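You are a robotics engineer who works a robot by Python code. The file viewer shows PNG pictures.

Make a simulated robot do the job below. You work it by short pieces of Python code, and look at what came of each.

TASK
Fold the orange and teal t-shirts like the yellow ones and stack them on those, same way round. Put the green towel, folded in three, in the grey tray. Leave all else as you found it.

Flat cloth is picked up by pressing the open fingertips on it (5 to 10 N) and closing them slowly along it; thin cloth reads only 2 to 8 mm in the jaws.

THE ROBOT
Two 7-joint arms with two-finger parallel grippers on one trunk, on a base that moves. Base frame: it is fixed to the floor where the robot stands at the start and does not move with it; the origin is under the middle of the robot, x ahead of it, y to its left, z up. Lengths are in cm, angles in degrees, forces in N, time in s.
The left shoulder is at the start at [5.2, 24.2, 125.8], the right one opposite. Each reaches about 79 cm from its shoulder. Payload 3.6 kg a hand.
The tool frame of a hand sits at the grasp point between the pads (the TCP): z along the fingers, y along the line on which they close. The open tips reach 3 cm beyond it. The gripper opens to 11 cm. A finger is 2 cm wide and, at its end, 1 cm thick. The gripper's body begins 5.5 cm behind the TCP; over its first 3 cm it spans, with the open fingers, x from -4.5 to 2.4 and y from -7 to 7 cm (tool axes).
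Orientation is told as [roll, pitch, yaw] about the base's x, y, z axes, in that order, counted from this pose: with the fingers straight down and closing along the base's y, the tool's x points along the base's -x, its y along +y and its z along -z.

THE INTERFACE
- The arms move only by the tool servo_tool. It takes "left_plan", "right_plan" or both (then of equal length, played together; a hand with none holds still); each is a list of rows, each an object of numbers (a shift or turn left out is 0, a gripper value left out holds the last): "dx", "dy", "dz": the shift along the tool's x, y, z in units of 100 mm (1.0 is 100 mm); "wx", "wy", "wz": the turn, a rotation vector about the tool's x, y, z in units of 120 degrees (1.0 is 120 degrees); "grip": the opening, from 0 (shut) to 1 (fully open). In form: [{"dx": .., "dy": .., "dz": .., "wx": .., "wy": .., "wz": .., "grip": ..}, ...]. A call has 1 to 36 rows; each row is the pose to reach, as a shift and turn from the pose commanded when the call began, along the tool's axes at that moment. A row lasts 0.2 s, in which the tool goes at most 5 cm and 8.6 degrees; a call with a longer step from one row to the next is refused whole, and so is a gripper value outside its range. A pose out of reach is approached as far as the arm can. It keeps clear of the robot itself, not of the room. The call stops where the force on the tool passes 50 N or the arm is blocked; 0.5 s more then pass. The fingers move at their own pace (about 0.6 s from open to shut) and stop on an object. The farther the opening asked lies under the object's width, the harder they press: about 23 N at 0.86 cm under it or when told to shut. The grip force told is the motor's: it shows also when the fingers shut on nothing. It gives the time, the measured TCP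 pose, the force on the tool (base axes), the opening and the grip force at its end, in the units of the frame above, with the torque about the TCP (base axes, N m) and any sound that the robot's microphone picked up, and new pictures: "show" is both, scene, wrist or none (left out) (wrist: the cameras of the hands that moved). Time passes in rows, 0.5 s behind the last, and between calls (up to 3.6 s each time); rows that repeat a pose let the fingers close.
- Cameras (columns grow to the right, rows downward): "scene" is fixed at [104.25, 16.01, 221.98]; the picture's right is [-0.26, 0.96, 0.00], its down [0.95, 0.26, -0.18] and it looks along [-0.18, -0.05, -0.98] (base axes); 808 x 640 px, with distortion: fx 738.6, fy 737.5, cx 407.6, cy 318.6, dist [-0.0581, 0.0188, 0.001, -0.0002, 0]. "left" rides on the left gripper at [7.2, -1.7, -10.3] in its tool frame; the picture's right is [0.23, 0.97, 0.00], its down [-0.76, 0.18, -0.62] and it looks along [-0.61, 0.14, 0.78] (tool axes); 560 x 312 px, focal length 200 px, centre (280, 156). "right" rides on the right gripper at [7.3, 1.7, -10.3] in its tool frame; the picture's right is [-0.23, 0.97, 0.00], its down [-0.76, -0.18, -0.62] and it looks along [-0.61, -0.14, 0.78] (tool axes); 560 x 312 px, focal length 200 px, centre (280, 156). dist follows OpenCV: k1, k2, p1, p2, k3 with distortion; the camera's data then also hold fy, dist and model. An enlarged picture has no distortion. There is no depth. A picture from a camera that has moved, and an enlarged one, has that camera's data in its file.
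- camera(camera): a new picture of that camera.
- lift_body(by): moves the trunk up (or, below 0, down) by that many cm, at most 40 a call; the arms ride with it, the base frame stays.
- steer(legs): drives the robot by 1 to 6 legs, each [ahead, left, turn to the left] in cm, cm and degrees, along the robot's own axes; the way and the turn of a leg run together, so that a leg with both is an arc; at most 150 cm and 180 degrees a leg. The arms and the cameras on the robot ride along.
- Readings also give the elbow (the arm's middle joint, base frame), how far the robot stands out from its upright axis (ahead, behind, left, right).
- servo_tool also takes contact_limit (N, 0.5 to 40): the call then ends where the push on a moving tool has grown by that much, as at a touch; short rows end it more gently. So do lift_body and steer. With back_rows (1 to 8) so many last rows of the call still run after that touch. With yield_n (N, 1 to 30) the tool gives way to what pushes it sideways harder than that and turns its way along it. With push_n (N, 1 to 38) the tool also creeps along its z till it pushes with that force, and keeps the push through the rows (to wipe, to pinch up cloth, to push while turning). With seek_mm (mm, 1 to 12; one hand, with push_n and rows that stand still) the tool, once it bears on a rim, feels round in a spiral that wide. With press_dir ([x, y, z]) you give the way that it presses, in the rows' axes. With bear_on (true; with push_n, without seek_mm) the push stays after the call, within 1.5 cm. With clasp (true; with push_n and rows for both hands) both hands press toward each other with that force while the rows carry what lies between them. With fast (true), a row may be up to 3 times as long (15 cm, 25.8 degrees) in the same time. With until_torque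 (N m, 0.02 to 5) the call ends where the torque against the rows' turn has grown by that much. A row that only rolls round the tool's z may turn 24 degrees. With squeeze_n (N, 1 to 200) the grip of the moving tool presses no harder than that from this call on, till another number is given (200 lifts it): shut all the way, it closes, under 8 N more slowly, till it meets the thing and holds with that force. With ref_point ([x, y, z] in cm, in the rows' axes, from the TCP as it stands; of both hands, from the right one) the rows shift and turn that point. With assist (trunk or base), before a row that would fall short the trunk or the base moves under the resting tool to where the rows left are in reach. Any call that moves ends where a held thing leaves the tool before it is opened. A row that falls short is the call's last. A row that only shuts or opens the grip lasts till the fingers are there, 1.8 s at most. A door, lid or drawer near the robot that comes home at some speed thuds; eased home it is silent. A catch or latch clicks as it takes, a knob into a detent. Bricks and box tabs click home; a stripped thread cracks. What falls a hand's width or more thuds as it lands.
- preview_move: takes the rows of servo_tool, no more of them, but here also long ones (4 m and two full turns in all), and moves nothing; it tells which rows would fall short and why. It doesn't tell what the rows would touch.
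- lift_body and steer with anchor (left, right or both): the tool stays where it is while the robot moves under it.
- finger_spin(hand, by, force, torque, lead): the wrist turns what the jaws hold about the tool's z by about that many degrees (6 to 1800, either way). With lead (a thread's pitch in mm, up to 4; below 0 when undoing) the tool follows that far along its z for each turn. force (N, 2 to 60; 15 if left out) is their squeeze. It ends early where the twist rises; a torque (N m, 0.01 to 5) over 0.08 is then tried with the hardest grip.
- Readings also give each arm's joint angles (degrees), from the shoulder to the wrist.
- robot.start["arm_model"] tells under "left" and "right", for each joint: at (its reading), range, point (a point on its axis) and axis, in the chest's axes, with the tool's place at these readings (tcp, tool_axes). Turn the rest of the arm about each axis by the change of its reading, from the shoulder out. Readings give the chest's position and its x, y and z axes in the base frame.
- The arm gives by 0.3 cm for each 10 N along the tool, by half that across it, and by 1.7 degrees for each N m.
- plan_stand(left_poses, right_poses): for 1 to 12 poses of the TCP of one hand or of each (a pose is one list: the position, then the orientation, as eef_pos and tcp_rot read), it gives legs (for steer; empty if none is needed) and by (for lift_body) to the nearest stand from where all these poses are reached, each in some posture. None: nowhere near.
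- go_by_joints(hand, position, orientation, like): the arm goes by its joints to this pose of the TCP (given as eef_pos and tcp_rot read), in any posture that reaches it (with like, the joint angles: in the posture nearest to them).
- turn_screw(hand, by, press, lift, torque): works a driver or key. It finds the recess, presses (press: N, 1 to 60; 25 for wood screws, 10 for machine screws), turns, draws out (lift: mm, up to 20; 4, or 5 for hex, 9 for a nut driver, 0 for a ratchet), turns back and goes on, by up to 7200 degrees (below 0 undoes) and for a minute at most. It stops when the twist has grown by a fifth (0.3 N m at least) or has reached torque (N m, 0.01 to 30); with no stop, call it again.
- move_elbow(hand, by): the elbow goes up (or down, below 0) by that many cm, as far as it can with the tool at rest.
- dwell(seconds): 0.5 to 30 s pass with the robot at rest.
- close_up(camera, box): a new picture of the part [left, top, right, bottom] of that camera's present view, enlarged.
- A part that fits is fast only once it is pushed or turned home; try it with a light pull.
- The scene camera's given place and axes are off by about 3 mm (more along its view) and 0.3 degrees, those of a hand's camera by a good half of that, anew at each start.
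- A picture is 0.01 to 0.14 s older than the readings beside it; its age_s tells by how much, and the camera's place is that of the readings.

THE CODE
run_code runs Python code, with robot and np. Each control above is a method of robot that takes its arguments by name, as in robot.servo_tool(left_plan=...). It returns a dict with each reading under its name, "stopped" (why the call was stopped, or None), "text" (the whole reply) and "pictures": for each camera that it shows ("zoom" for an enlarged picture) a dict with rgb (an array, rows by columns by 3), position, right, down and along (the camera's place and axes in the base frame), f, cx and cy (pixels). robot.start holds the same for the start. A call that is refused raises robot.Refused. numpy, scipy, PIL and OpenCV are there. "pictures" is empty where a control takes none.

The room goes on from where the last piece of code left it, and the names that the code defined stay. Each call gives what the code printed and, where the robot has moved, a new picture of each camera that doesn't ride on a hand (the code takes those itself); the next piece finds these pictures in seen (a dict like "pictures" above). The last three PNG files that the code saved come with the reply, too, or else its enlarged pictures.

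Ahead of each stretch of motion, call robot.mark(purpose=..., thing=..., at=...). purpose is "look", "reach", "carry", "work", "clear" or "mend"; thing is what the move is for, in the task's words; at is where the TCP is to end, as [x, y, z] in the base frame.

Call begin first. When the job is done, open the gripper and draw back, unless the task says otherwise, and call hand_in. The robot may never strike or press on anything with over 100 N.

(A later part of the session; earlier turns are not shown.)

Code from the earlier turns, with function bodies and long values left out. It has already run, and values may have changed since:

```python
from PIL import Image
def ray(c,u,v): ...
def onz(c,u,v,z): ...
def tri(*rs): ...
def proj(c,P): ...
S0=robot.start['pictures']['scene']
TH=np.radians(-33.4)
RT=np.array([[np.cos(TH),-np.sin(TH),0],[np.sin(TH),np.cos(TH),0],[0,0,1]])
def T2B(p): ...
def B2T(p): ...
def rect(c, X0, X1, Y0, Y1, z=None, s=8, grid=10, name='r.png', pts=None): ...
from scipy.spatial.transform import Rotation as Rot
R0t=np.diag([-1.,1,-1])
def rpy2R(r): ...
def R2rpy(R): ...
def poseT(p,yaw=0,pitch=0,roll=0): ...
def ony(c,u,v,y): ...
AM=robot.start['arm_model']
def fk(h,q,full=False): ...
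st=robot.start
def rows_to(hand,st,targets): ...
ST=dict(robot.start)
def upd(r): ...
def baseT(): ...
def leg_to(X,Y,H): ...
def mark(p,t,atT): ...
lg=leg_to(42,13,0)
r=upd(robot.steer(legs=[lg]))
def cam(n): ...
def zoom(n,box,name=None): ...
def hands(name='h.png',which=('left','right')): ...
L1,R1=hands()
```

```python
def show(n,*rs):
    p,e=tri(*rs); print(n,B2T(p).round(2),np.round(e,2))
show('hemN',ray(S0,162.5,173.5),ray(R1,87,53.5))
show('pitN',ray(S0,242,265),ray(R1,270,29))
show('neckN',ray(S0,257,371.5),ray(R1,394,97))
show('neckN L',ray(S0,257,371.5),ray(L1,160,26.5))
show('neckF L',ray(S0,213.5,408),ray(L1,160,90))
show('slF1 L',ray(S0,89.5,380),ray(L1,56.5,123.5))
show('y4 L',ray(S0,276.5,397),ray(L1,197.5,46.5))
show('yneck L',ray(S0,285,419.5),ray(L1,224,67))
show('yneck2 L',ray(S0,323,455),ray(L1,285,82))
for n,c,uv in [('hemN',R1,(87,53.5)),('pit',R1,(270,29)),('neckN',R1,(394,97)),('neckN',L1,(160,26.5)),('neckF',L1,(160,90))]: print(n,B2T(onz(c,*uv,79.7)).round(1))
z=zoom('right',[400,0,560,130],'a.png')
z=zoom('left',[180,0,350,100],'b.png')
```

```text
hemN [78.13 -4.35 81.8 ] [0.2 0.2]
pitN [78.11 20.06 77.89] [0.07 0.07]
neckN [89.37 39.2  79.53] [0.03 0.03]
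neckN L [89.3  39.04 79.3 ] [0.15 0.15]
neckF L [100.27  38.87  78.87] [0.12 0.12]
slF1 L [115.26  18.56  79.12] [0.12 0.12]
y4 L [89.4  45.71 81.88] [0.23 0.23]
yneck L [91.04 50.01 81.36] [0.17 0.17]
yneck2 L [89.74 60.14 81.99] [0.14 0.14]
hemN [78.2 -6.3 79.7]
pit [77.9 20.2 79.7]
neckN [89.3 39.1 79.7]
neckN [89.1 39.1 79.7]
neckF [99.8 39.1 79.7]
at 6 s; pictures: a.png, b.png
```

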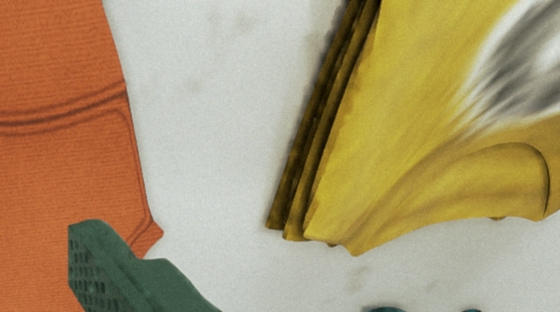

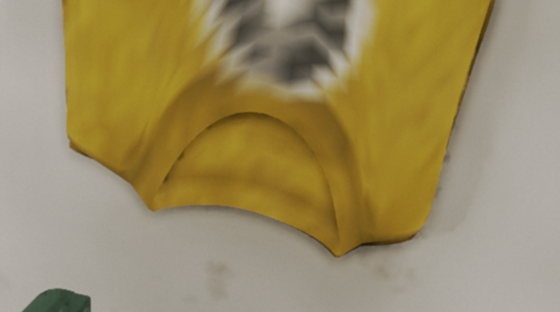

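```python
from scipy.spatial.transform import Slerp
from scipy.interpolate import CubicSpline, PchipInterpolator
from scipy.optimize import least_squares
ZT=79.4
def ori(yaw,tilt=0,tdir=0):
    t=np.radians(tdir)
    return Rot.from_rotvec(np.radians(tilt)*np.array([np.sin(t),-np.cos(t),0])).as_matrix()@Rot.from_euler('z',yaw,degrees=True).as_matrix()@R0t
def cur(h):
    A=RT.T@rpy2R(ST[h+'_tcp_rot']); P=B2T(ST[h+'_eef_pos']); return P+3*A[:,2],A   # fingertip point, axes (table frame)
def chestT(): return B2T(ST['chest position']),RT.T@np.array(ST['chest axes']).T
def ik(h,tip,A,q0,chest=None,w=0.002):
    cp,C=chest or chestT(); Pt=C.T@(np.array(tip)-3*A[:,2]-cp); At=C.T@A
    rg=np.array(AM[h]['range']); q0=np.clip(np.array(q0,float),rg[:,0]+1e-3,rg[:,1]-1e-3)
    def f(q):
        P,B=fk(h,q); return np.r_[P-Pt,Rot.from_matrix(B@At.T).as_rotvec(degrees=True)*0.5,w*(q-q0)]
    s=least_squares(f,q0,bounds=(rg[:,0],rg[:,1]),max_nfev=40); e=f(s.x)
    el=cp+C@fk(h,s.x,True)[2][3]
    return s.x,np.linalg.norm(e[:3]),np.linalg.norm(e[3:6])*2,el
def W(p,A=None,g=None): return (np.array(p,float),A,g)
def sample(h,wps,n,ease=True,ts=None):
    p0,A0=cur(h); P=[p0];As=[A0];G=[GRIP[h]]
    for p,A,g in wps: P.append(p);As.append(As[-1] if A is None else A);G.append(G[-1] if g is None else g)
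    P=np.array(P); Rs=Rot.from_matrix(np.array(As))
    if ts is None:
        d=np.maximum(np.linalg.norm(np.diff(P,axis=0),axis=1)/5,(Rs[:-1].inv()*Rs[1:]).magnitude()*57.3/8.6)+1e-3
        ts=np.r_[0,np.cumsum(d)]
    ts=np.array(ts,float)/ts[-1]
    u=np.arange(1,n+1)/n
    if ease:
        a=min(0.25,2.5/n); v=1/(1-a)
        u=np.where(u<a,v*u*u/(2*a),np.where(u>1-a,1-v*(1-u)**2/(2*a),v*(u-a/2)))
    u=np.clip(u,0,1)
    pp=PchipInterpolator(ts,P)(u); rr=Slerp(ts,Rs)(u).as_matrix(); gg=np.interp(u,ts,G)
    return [(pp[i],rr[i],gg[i]) for i in range(n)]
def torows(h,seq):
    p0,A0=cur(h);c0=p0-3*A0[:,2];rows=[]
    for p,A,g in seq:
        d=A0.T@(p-3*A[:,2]-c0)/10; w=Rot.from_matrix(A0.T@A).as_rotvec(degrees=True)/120
        rows.append(dict(dx=float(d[0]),dy=float(d[1]),dz=float(d[2]),wx=float(w[0]),wy=float(w[1]),wz=float(w[2]),grip=float(np.clip(g/11,0,1))))
    return rows
def steps(h,seq):
    p,A=cur(h);c=p-3*A[:,2];md=ma=0
    for p2,A2,g in seq:
        c2=p2-3*A2[:,2]; md=max(md,np.linalg.norm(c2-c)); ma=max(ma,Rot.from_matrix(A.T@A2).magnitude()*57.3); c,A=c2,A2
    return md,ma
GRIP={'left':11.,'right':11.}
def plan(L=None,R=None,v=4.5,wv=8.0,nmin=2,ts=None,ease=True):
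    H={h:w for h,w in(('left',L),('right',R)) if w}
    for n in range(nmin,200):
        S={h:sample(h,w,n,ease,ts) for h,w in H.items()}
        if all(steps(h,s)[0]<=v and steps(h,s)[1]<=wv for h,s in S.items()): return S
def state():
    for h in('left','right'):
        p,A=cur(h); yaw=np.degrees(np.arctan2(-A[0,1],A[1,1]))
        print(h,'tip',p.round(2),'yaw %.0f'%yaw,'z',A[:,2].round(2),'open',ST[h+'_opening'],'gf',ST[h+'_grip_force'],'F',B2T(ST[h+'_contact_force']).round(1),'q',np.round(ST[h+'_joint angles']).astype(int),'elb',B2T(ST[h+'_elbow']).round(0))
    print('base',baseT().round(1),'chest',chestT()[0].round(1),'t',ST['time'],'stopped',ST['stopped'])
def prev(S):
    kw={}
    for h,s in S.items():
        if len(s)>36: s=[s[i] for i in np.round(np.linspace(0,len(s)-1,36)).astype(int)]
        kw[h+'_plan']=torows(h,s)
    return robot.preview_move(**kw)['text']
def run(S,**kw):
    n=len(next(iter(S.values())));i=0
    while i<n:
        m=n-i if n-i<=36 else (36 if n-i>72 else (n-i+1)//2)
        r=upd(robot.servo_tool(**{h+'_plan':torows(h,s[i:i+m]) for h,s in S.items()},**kw))
        for h,s in S.items(): GRIP[h]=s[i+m-1][2]
        extra=[l for l in r['text'].split('\n') if not any(l.startswith(k) for k in('time','left_','right_','trunk travel','robot x','stands','chest'))]
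        if extra: print('  >>',extra)
        if r['stopped']: break
        i+=m
    return r
def simik(S,chest=None,every=3,q0=None):
    for h,s in S.items():
        q=ST[h+'_joint angles'] if q0 is None else q0[h]
        for i,(p,A,g) in enumerate(s):
            if i%every and i!=len(s)-1: continue
            q,ep,ea,el=ik(h,p,A,q,chest)
            print(h[0],i,p.round(0),q.round(0).astype(int),'err %.1f %.1f'%(ep,ea),'elb',el.round(0))
state()
cp,C=chestT()
S=plan(L=[W([73.3,27,88],ori(-90),3.5)],R=[W([80.8,-3.8,88],ori(-90),3.5)])
simik(S,(cp-[0,0,10],C))
print(prev(S))
# tray height
for z in (85,87,89,91): print(z,B2T(onz(S0,178.5,117,z)).round(1))
print(B2T(onz(S0,186,129,ZT)).round(1))
```

```text
left tip [ 86.45  57.92 103.57] yaw 7 z [-0.01  0.   -1.  ] open 10.99 gf 0.1 F [ 0.1 -0.1 -0.1] q [  61   70  -47   98  126 -128   76] elb [ 59.  66. 120.]
right tip [82.12 21.02 97.96] yaw 7 z [ 0.  0. -1.] open 10.99 gf 0.1 F [-0.  -0.1  0.1] q [  99   -2 -104   89 -113   90 -124] elb [ 79.  -7. 127.]
base [42.6 13.4  0.2] chest [ 46.   13.4 125.9] t 5.7 stopped None
l 0 [ 86.  57. 103.] [  84   70  -59   97  148 -147   90] err 0.0 0.0 elb [ 61.  66. 115.]
l 3 [ 84.  51. 100.] [  76   70  -54  111  144 -140   79] err 0.0 0.0 elb [ 61.  66. 113.]
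l 6 [80. 44. 96.] [  67   64  -52  124  139 -137   70] err 0.0 0.0 elb [ 63.  65. 110.]
l 9 [77. 36. 93.] [  62   54  -55  133  134 -139   64] err 0.0 0.0 elb [ 66.  61. 106.]
l 12 [74. 29. 89.] [  58   40  -61  136  129 -144   58] err 0.0 0.0 elb [ 69.  56. 102.]
l 14 [73. 27. 88.] [  57   36  -64  136  127 -146   56] err 0.0 0.0 elb [ 70.  54. 100.]
r 0 [82. 21. 98.] [ 109    0  -98   90 -106   99 -128] err 0.0 0.0 elb [ 78.  -8. 123.]
r 3 [82. 16. 96.] [ 106    9  -98  100 -110   98 -106] err 0.0 0.0 elb [ 79. -13. 121.]
r 6 [82. 10. 93.] [ 102   20  -99  110 -116   98  -84] err 0.0 0.0 elb [ 78. -19. 119.]
r 9 [81.  4. 91.] [  98   31  -99  117 -121   99  -64] err 0.0 0.0 elb [ 76. -25. 117.]
r 12 [81. -2. 89.] [  94   42  -99  122 -126   99  -47] err 0.0 0.0 elb [ 73. -30. 115.]
r 14 [81. -4. 88.] [  93   45  -99  122 -127   98  -42] err 0.0 0.0 elb [ 72. -31. 114.]
every row is in reach
85 [ 68.5 -10.   85. ]
87 [68.7 -8.9 87. ]
89 [68.8 -7.7 89. ]
91 [69.  -6.5 91. ]
[ 68.6 -10.1  79.4]
at 6 s; pictures: scene
```

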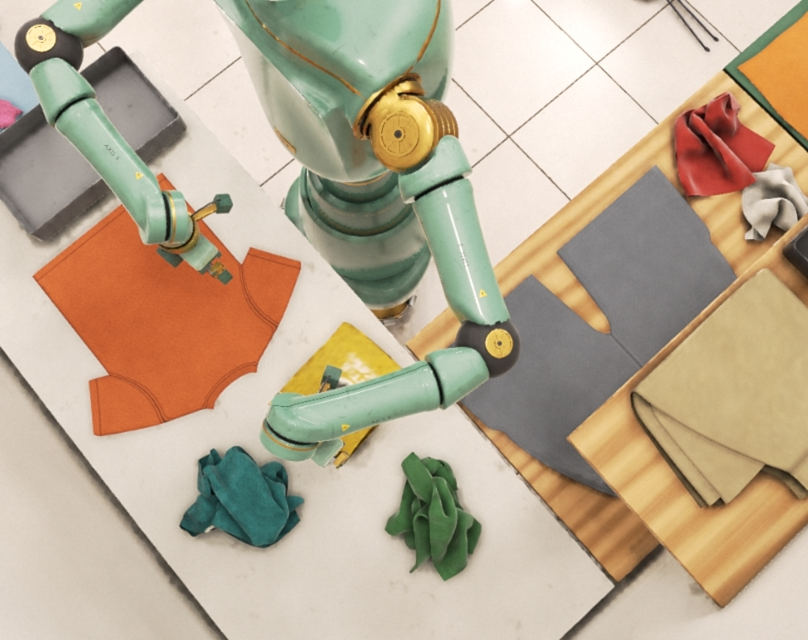

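```python
mark('reach','orange t-shirt',[73.3,27,85.5])
r=upd(robot.lift_body(by=-8)); state()
S=plan(L=[W([75,33,89],ori(-72),4.5),W([73.3,27,82.5],ori(-90),3.5)],R=[W([81,1,87],ori(-72),4.5),W([80.8,-3.8,82.5],ori(-90),3.5)])
print(prev(S)); run(S); state()
L2,R2=hands()
```

```text
left tip [86.35 57.92 95.74] yaw 7 z [-0.01  0.   -1.  ] open 10.99 gf 0.1 F [-0.3  0.1 -0.2] q [  69   76  -55  104  126 -121   74] elb [ 59.  67. 114.]
right tip [82.07 21.02 90.05] yaw 7 z [ 0.  0. -1.] open 10.99 gf 0.1 F [0.1 0.4 0.3] q [ 110   -4 -112   94 -102   80 -117] elb [ 81.  -6. 123.]
base [42.5 13.4  0.3] chest [ 48.2  13.4 118. ] t 7.2 stopped None
every row is in reach
  >> ["left joints allow a turn about the tool's z of: [220.0, -130.0]", "right joints allow a turn about the tool's z of: [230.0, -160.0]"]
left tip [73.3  26.96 82.31] yaw -90 z [ 0. -0. -1.] open 3.6 gf 0.0 F [-0.3 -0.1  0.2] q [  51   39  -72  135  101 -131   42] elb [68. 55. 99.]
right tip [80.85 -3.8  82.44] yaw -90 z [ 0.  0. -1.] open 3.6 gf 0.1 F [0.  0.1 0.2] q [ 101   41 -120  122 -126   77  -27] elb [ 76. -29. 117.]
base [42.5 13.4  0.3] chest [ 48.3  13.4 118. ] t 10.7 stopped None
at 11 s; pictures: scene, h.png
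```

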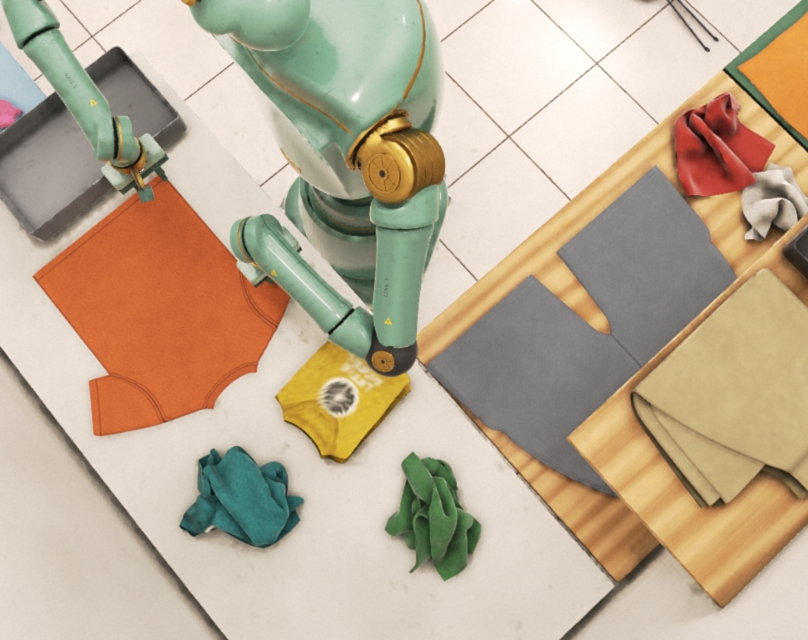

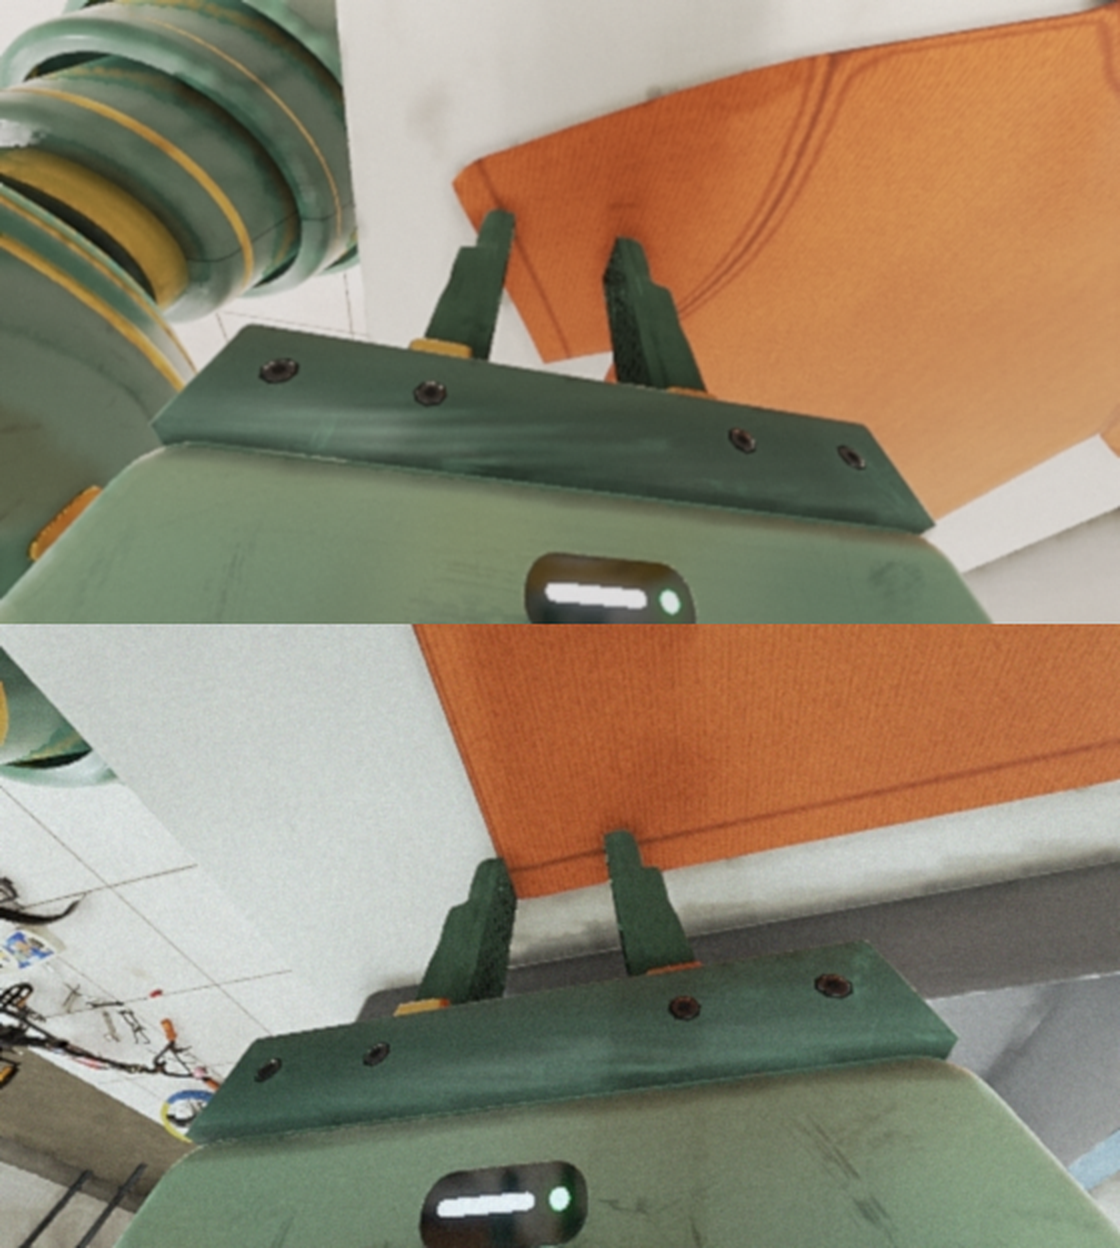

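```python
print(ST['chest axes'],ST['trunk travel left (down, up)'])
for n,c,uv in [('sl tip',L2,(226,91)),('sl tip2',L2,(233,82)),('sl low',L2,(271.5,181)),('hem',R2,(259,137)),('side',R2,(207,1))]: print(n,B2T(onz(c,*uv,ZT+.2)).round(1))
show('sl low',ray(S0,249,248),ray(L2,271.5,181)); show('hem',ray(S0,162.5,173.5),ray(R2,259,137),ray(R1,87,53.5))
def foot(h,g=None,tip=None,A=None):
    p,A_=cur(h); p=p if tip is None else np.array(tip,float); A=A_ if A is None else A; g=GRIP[h] if g is None else g
    return [p+A[:,0]*a+A[:,1]*s*b for s in(1,-1) for a in(1,-1) for b in(g/2,g/2+1)]
rect(L2,64,90,15,41,z=ZT+.2,s=22,grid=2,name='a.png',pts=foot('left'))
rect(R2,70,96,-14,12,z=ZT+.2,s=22,grid=2,name='b.png',pts=foot('right'));
```

```text
[[0.8254, -0.5431, -0.1542], [0.5497, 0.8354, 0.0], [0.1288, -0.0847, 0.988]] [-29.3, 47.0]
sl tip [68.6 27.3 79.6]
sl tip2 [69.1 28.2 79.6]
sl low [74.3 18.  79.6]
hem [78.1 -6.3 79.6]
side [77.9  4.3 79.6]
sl low [74.55 19.   80.47] [0.39 0.39]
hem [78.27 -5.45 80.48] [0.41 0.31 0.22]
at 11 s; pictures: a.png, b.png
```

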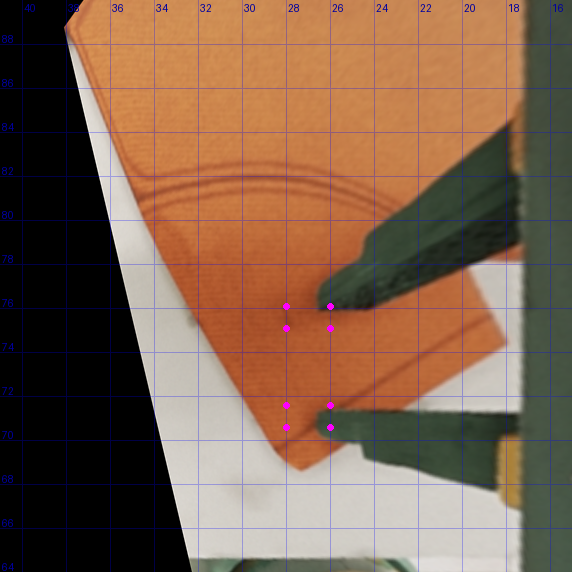

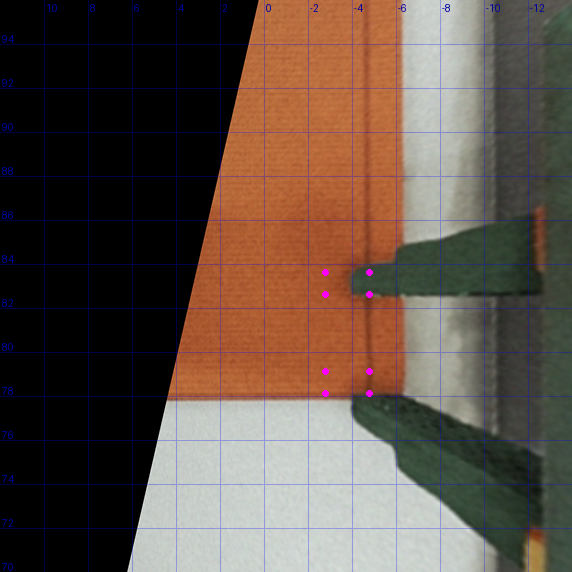

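```python
def raw(**kw):
    r=upd(robot.servo_tool(**kw))
    for h in('left','right'):
        if kw.get(h+'_plan'):
            gs=[x['grip'] for x in kw[h+'_plan'] if 'grip' in x]
            if gs: GRIP[h]=gs[-1]*11
    extra=[l for l in r['text'].split('\n') if not any(l.startswith(k) for k in('time','left_','right_','trunk travel','robot x','stands','chest','left joints','right joints'))]
    if extra: print('  >>',extra)
    return r
mark('reach','orange t-shirt',[73.3,27,82.7])
rows=[dict(dz=0.08),dict(dz=0.14)]+[dict(dz=0.14)]*5
raw(left_plan=rows,right_plan=rows,push_n=7); state()
```

```text
left tip [73.32 26.97 80.09] yaw -90 z [ 0. -0. -1.] open 3.48 gf 0.1 F [ 1.1 -0.7  7.4] q [  47   39  -71  132   95 -128   37] elb [67. 55. 98.]
right tip [80.8  -3.79 80.23] yaw -90 z [ 0.  0. -1.] open 3.48 gf 0.1 F [-0.8  0.7  7. ] q [  98   40 -121  120 -129   75  -26] elb [ 76. -29. 116.]
base [42.5 13.4  0.3] chest [ 48.2  13.4 118. ] t 12.2 stopped None
at 12 s; pictures: scene
```

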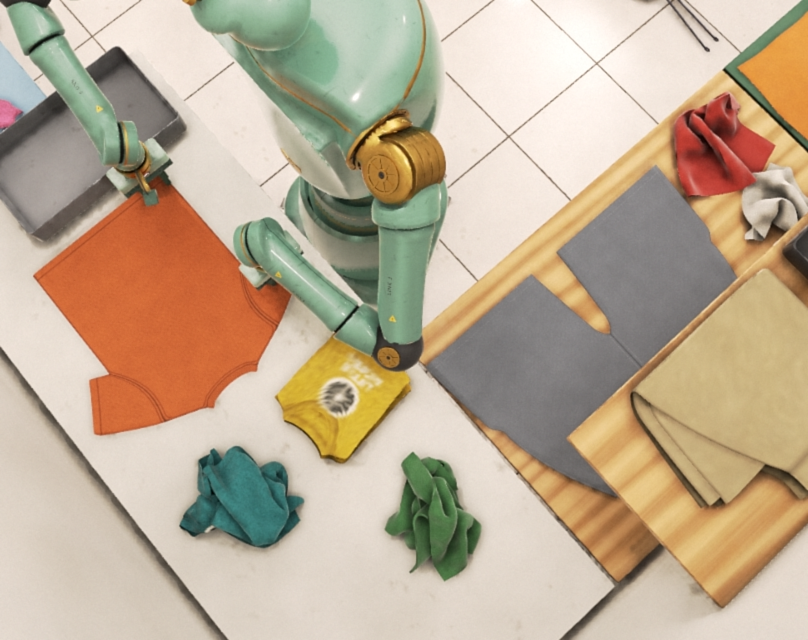

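```python
ZT=80.0
rows=[dict(grip=float(g)/11) for g in np.linspace(3.5,0,8)[1:]]+[dict(grip=0.)]
raw(left_plan=rows,right_plan=rows,push_n=7); state()
hands();
```

```text
left tip [73.34 26.99 80.09] yaw -90 z [ 0.   -0.01 -1.  ] open 0.34 gf 23.1 F [ 0.7 -1.   7.5] q [  47   39  -71  132   95 -128   37] elb [67. 55. 98.]
right tip [80.83 -3.78 80.24] yaw -90 z [ 0. -0. -1.] open 0.67 gf 2.8 F [0.3 0.8 5.7] q [  98   40 -121  120 -129   75  -26] elb [ 76. -29. 116.]
base [42.5 13.4  0.3] chest [ 48.2  13.4 118. ] t 20.2 stopped None
at 20 s; pictures: scene, h.png
```

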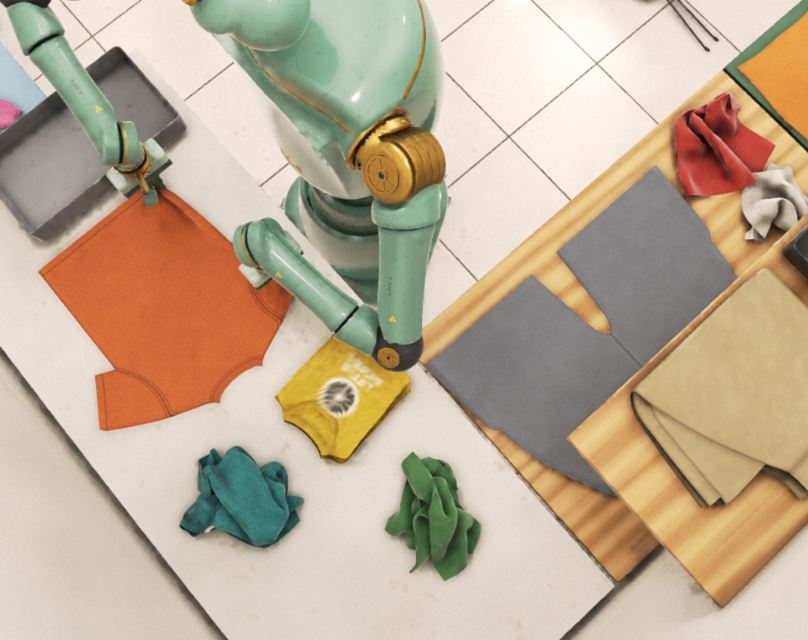

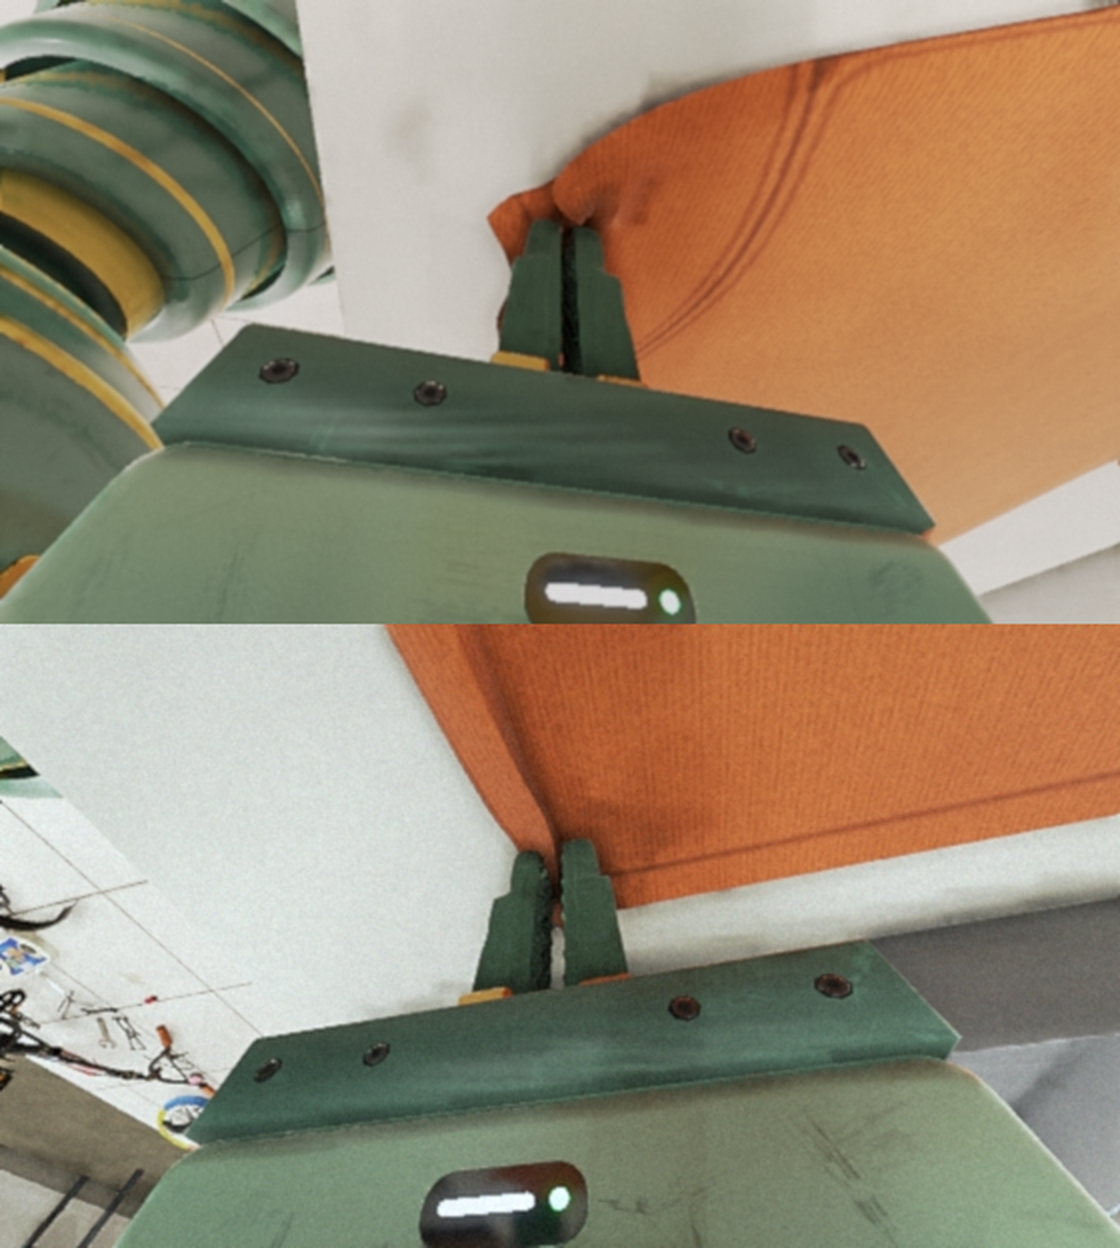

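```python
r=robot.camera(camera='scene'); print(r['text']); S1=r['pictures']['scene']
rect(S1,62,127,-14,48,s=14,grid=5,name='a.png');
zoom('left',[200,50,360,140],'b.png');zoom('right',[200,60,360,150],'c.png');
```

```text
taken
at 20 s; pictures: a.png, b.png, c.png
```

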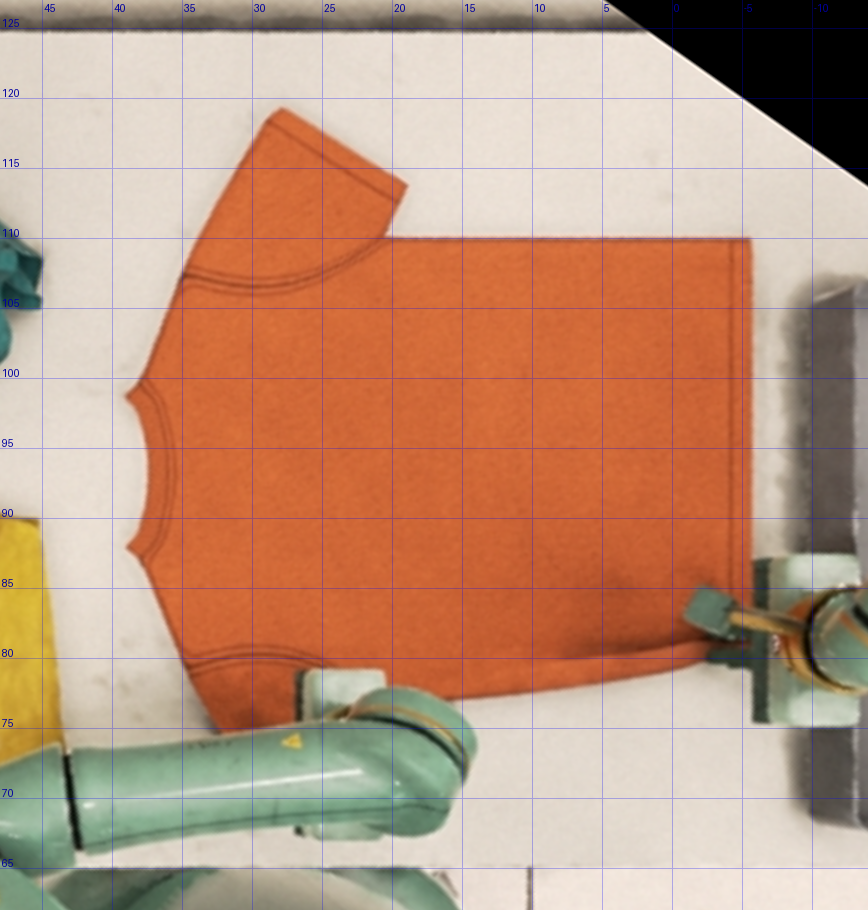

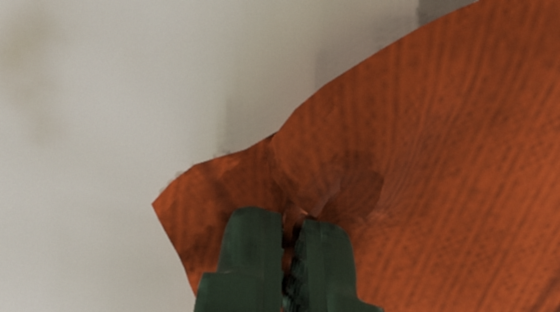

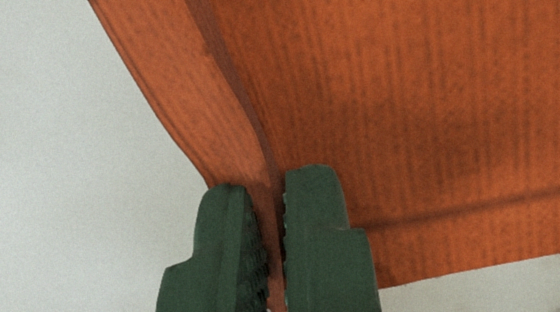

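```python
def run(S,**kw):
    n=len(next(iter(S.values())));i=0
    while i<n:
        m=n-i if n-i<=36 else (36 if n-i>72 else (n-i+1)//2)
        r=raw(**{h+'_plan':torows(h,s[i:i+m]) for h,s in S.items()},**kw)
        if r['stopped']: print('STOPPED',r['stopped']); break
        i+=m
    return r
GRIP['left']=GRIP['right']=0.
def arc(p0,p1,z0,z1,hgt,A0,A1,n=6):
    p0=np.array(p0[:2],float);p1=np.array(p1[:2],float);sl=Slerp([0,1],Rot.from_matrix([A0,A1]));out=[]
    for t in np.arange(1,n+1)/n:
        s=(1-np.cos(np.pi*t))/2; s=0.75*s+0.25*t
        out.append(W([*(p0+(p1-p0)*s),z0+(z1-z0)*t+hgt*np.sin(np.pi*t)],sl(t).as_matrix()))
    return out
Lw=[W([72.6,27,80.7]),W([69.9,27,81.0])]+arc([69.9,27],[93.0,27],81.0,81.5,9.0,ori(-90),ori(-90,20,180))
Rw=[W([80.1,-3.8,80.8]),W([77.4,-3.8,81.0])]+arc([77.4,-3.8],[85.6,-3.8],81.0,81.5,3.2,ori(-90),ori(-90,20,180))
S=plan(L=Lw,R=Rw,ts=[0,1,2.5,3.7,4.9,6.1,7.3,8.5,9.7],nmin=26)
print(prev(S))
mark('work','orange t-shirt',[93,27,84.5])
S_a={h:s[:8] for h,s in S.items()}
print([s[0].round(1) for s in S['left']])
run(S); state()
def top(name='a.png',box=(62,127,-14,48),s=14,grid=5,z=None,pts=None):
    c=cam('scene'); X0,X1,Y0,Y1=box
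    uv=proj(c,T2B([[X0,Y0,ZT],[X0,Y1,ZT],[X1,Y0,ZT],[X1,Y1,ZT]]))
    b=[max(0,uv[:,0].min()),max(0,uv[:,1].min()),min(808,uv[:,0].max()),min(640,uv[:,1].max())]
    zc=zoom('scene',b); rect(zc,*box,z=z,s=s,grid=grid,name=name,pts=pts); return zc
top(); hands();
```

```text
every row is in reach
[array([73.3, 27. , 80.2]), array([73.2, 27. , 80.3]), array([72.9, 27. , 80.6]), array([72.4, 27. , 80.7]), array([71.6, 27. , 80.8]), array([70.6, 27. , 80.9]), array([69.9, 27. , 81. ]), array([70.1, 27. , 81.6]), array([70.8, 27. , 83.4]), array([71.8, 27. , 85.3]), array([72.9, 27. , 86.7]), array([74.4, 27. , 87.9]), array([76. , 27. , 88.9]), array([77.7, 27. , 89.5]), array([79.5, 27. , 90. ]), array([81.4, 27. , 90.2]), array([83.3, 27. , 90.1]), array([85.1, 27. , 89.6]), array([86.8, 27. , 89.1]), array([88.4, 27. , 88.2]), array([89.9, 27. , 87. ]), array([91. , 27. , 85.7]), array([91.9, 27. , 84.3]), array([92.6, 27. , 82.8]), array([92.9, 27. , 81.8]), array([93. , 27. , 81.5])]
left tip [93.02 26.99 81.13] yaw -90 z [-0.34  0.01 -0.94] open 0.34 gf 22.9 F [-0.1 -0.2  0.4] q [  66   15  -60   64  119 -139    5] elb [ 77.  43. 102.]
right tip [85.62 -3.8  81.25] yaw -90 z [-0.34  0.   -0.94] open 0.36 gf 23.6 F [0.3 0.1 1. ] q [  97   31 -117   91 -100   87  -61] elb [ 78. -25. 115.]
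base [42.5 13.4  0.3] chest [ 48.3  13.4 118. ] t 26.1 stopped None
at 26 s; pictures: scene, a.png, h.png
```

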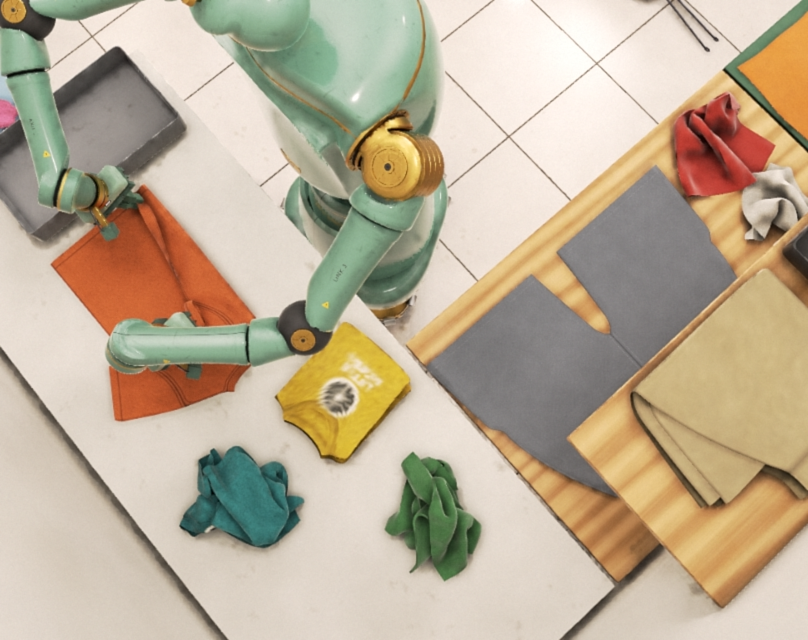

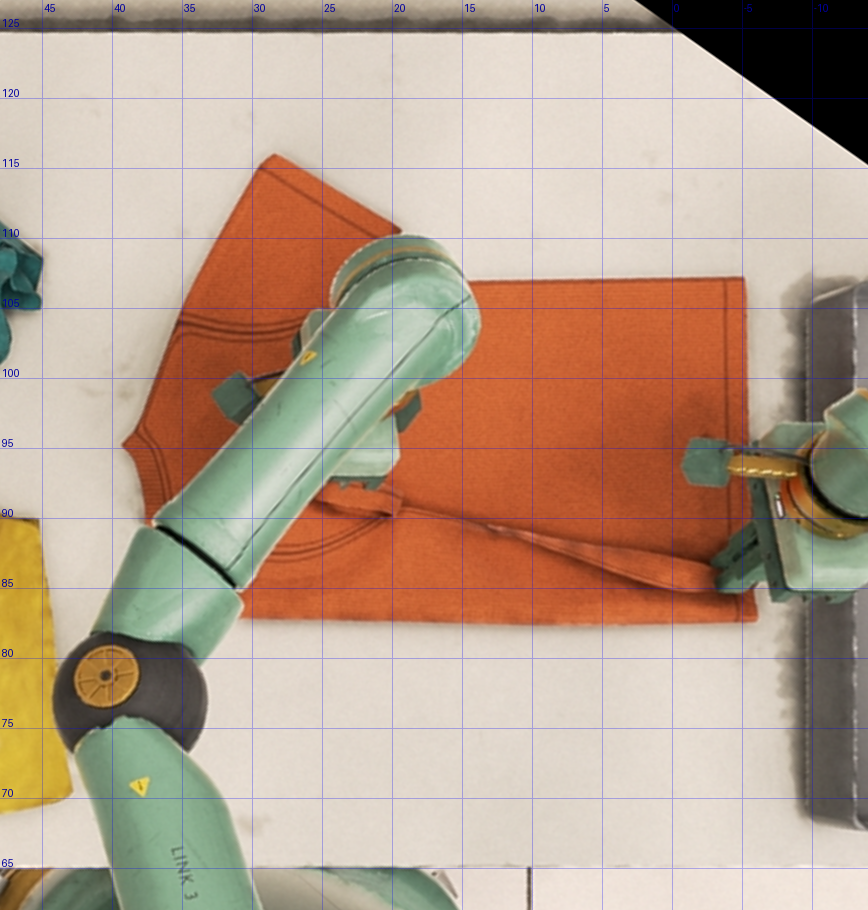

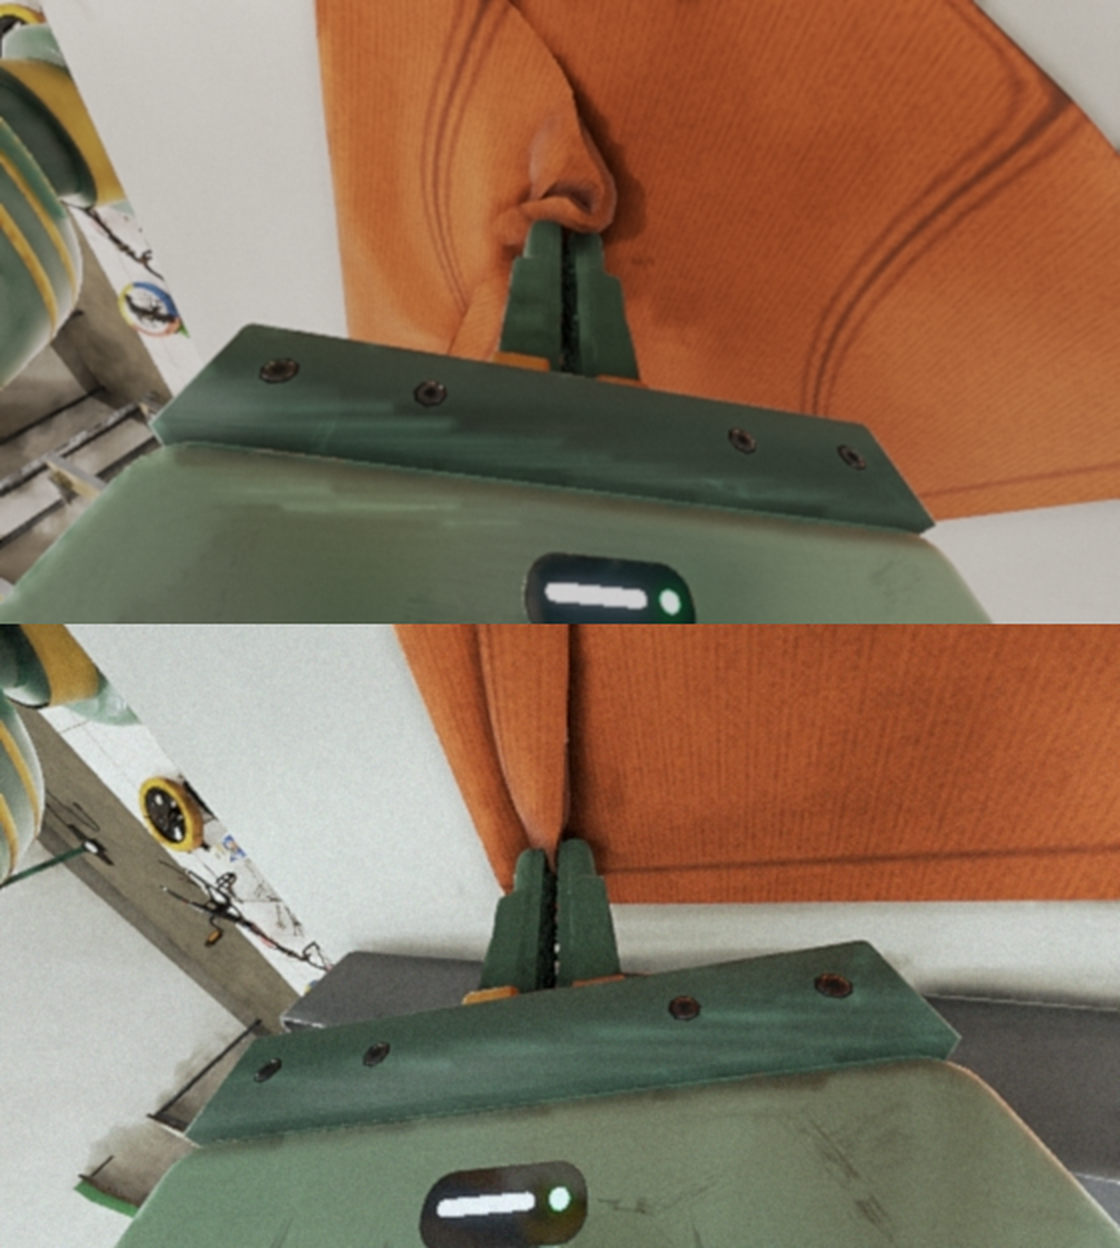

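```python
mark('clear','orange t-shirt',[95.5,27,84.7])
S=plan(L=[W([94.2,27,81.9],None,4.0)],R=[W([86.8,-3.8,82.0],None,4.0)],nmin=5)
run(S); state(); hands();
```

```text
left tip [94.19 27.02 81.95] yaw -90 z [-0.35  0.01 -0.94] open 4.03 gf 0.1 F [-0.1  0.   0.1] q [  68   14  -60   61  119 -139    3] elb [ 77.  43. 103.]
right tip [86.77 -3.83 81.94] yaw -90 z [-0.34  0.   -0.94] open 3.96 gf 0.0 F [ 0.1 -0.3  0.2] q [  98   30 -117   89  -98   88  -64] elb [ 78. -24. 116.]
base [42.5 13.4  0.3] chest [ 48.3  13.4 118. ] t 27.4 stopped None
at 27 s; pictures: scene, h.png
```

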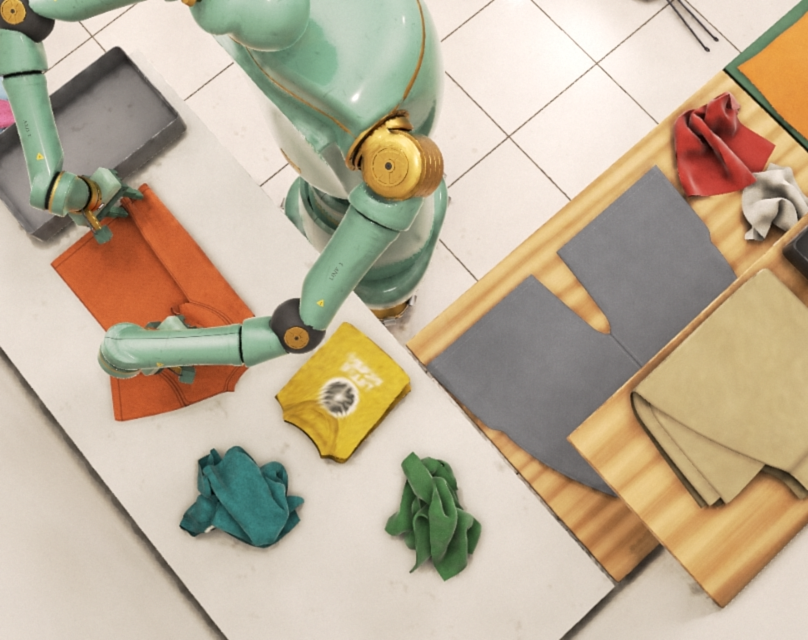

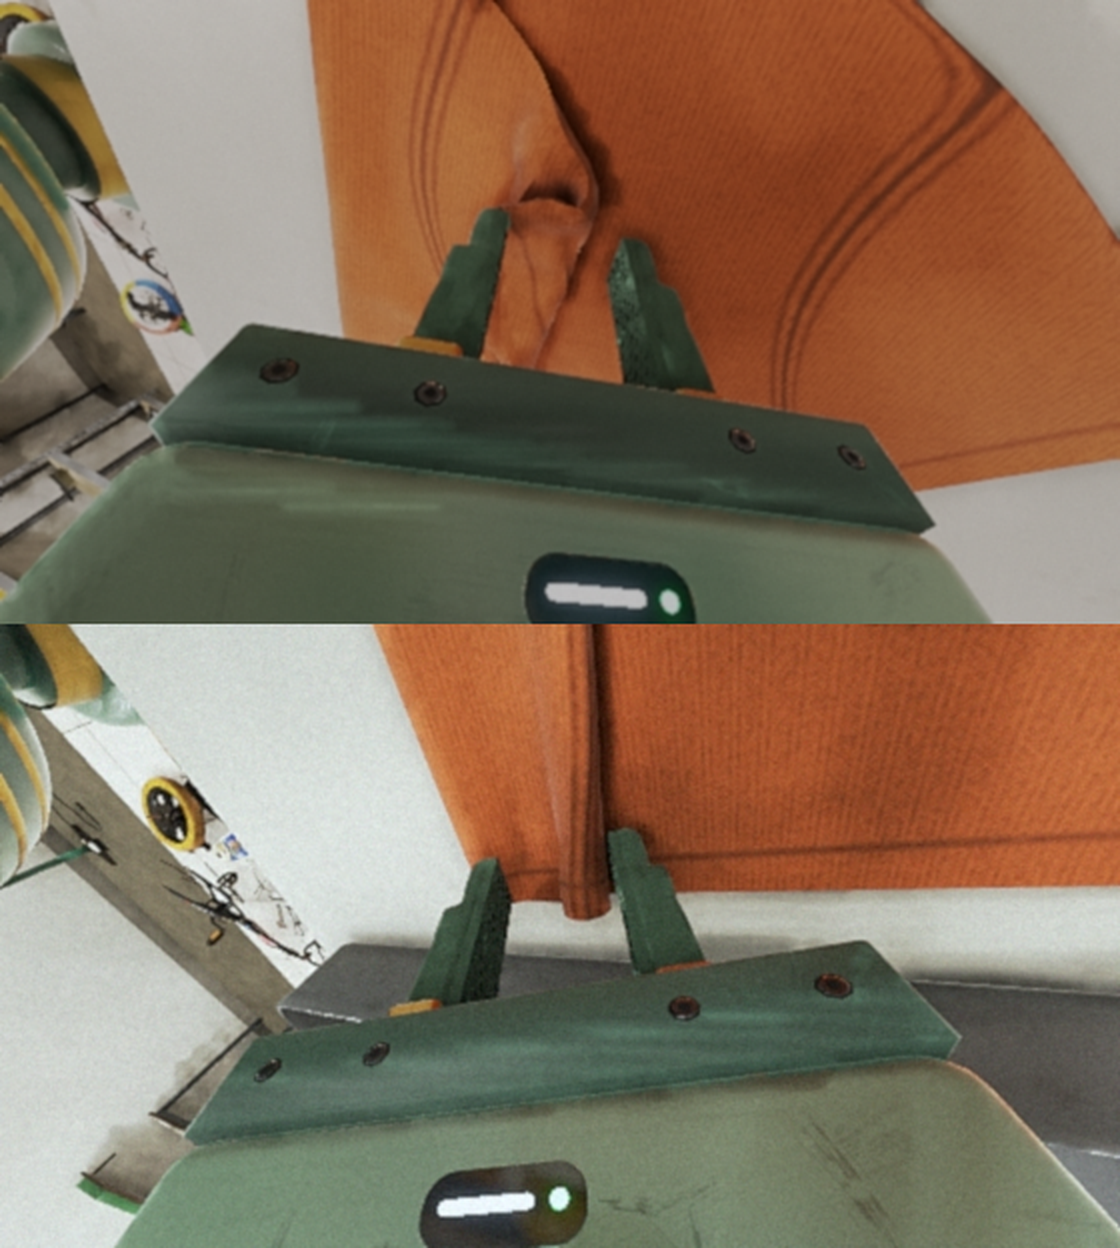

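```python
z=zoom('left',[200,50,360,190],'b.png'); c=cam('left')
rect(c,80,104,15,39,z=ZT+.8,s=26,grid=2,name='a.png',pts=foot('left'));
```

```text
at 27 s; pictures: b.png, a.png
```

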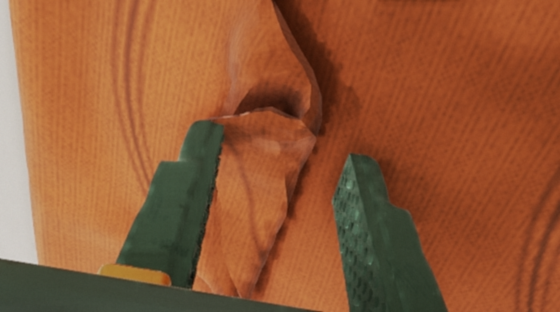

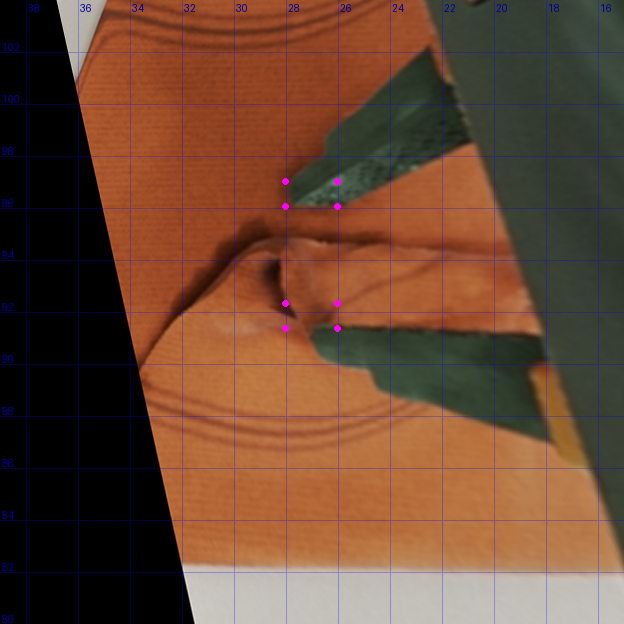

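```python
z=zoom('scene',[220,60,460,320],'a.png')
def onY(c,u,v,Y):
    o,d=ray(c,u,v);o=B2T(o);d=B2T(d); return o+d*(Y-o[1])/d[1]
print('badge scene',onY(S1,294,164,13.4).round(1),'badge left',onY(L2,32,262,13.4).round(1))
show('badge',ray(S1,294,164),ray(L2,32,262))
for uv in [(0,92),(50,130),(95,185),(170,120),(150,125),(130,130),(90,150)]: print(uv,onY(L2,*uv,13.4).round(1))
print(chestT())
```

```text
badge scene [57.6 13.4 85.4] badge left [55.9 13.4 88.4]
badge [57.86 15.29 89.2 ] [0.42 0.42]
(0, 92) [32.7 13.4 65.8]
(50, 130) [44.6 13.4 72.4]
(95, 185) [55.1 13.4 80.2]
(170, 120) [56.7 13.4 64.5]
(150, 125) [54.6 13.4 67. ]
(130, 130) [52.8 13.4 69.2]
(90, 150) [51.1 13.4 74.9]
(array([ 48.27175737,  13.3709065 , 117.97      ]), array([[ 9.87966031e-01, -9.55739831e-04,  1.54569722e-01],
       [ 9.05880254e-04,  1.00003117e+00,  1.04995168e-04],
       [-1.54500000e-01,  1.00000000e-04,  9.88000000e-01]]))
at 27 s; pictures: a.png
```

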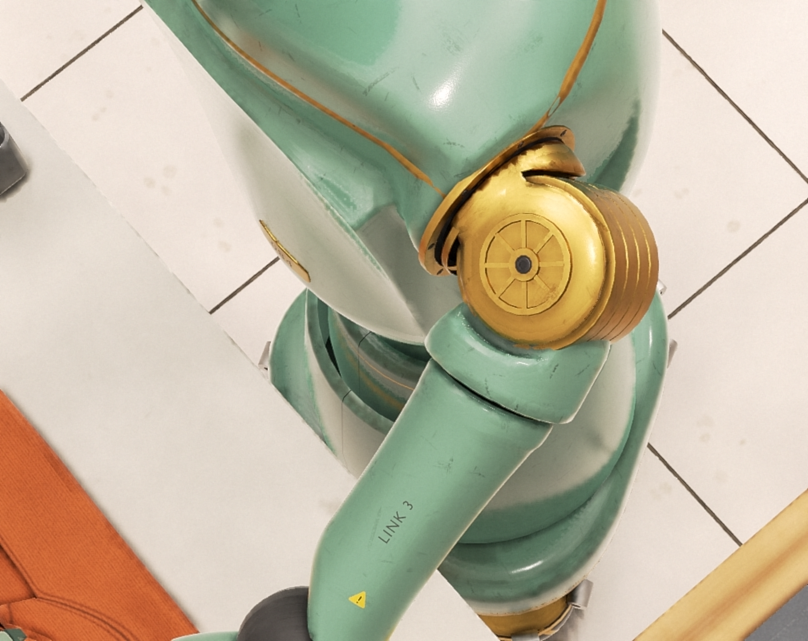

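```python
mark('reach','orange t-shirt',[112,28,86])
S=plan(L=[W([98,27,81.9],ori(-90,6,180),4.0),W([103,27.4,85.5],ori(-90),3.3)],R=[W([91,-3.8,83.0],ori(-90,6,180),4.0),W([101,-3.5,85.5],ori(-90),3.3)],nmin=8,ts=[0,1,2])
print(prev(S)); run(S); 
r=upd(robot.lift_body(by=-14,anchor='both')); print(r['stopped']); state(); print(chestT()[1][:,2])
top(); hands();
```

```text
every row is in reach
None
left tip [103.02  27.48  85.55] yaw -90 z [ 0.01 -0.01 -1.  ] open 3.31 gf 0.1 F [0.1 0.1 0.1] q [  94   24  -60   84  131 -145   22] elb [85. 48. 98.]
right tip [101.02  -3.48  85.56] yaw -90 z [-0.   -0.01 -1.  ] open 3.36 gf 0.1 F [ 0.1 -0.1 -0.1] q [ 128   32 -111   92 -103   96  -64] elb [ 82. -25. 112.]
base [42.5 13.4  0.3] chest [ 53.8  13.4 104. ] t 32.3 stopped None
[3.08224762e-01 3.25562535e-04 9.51300000e-01]
at 32 s; pictures: scene, a.png, h.png
```

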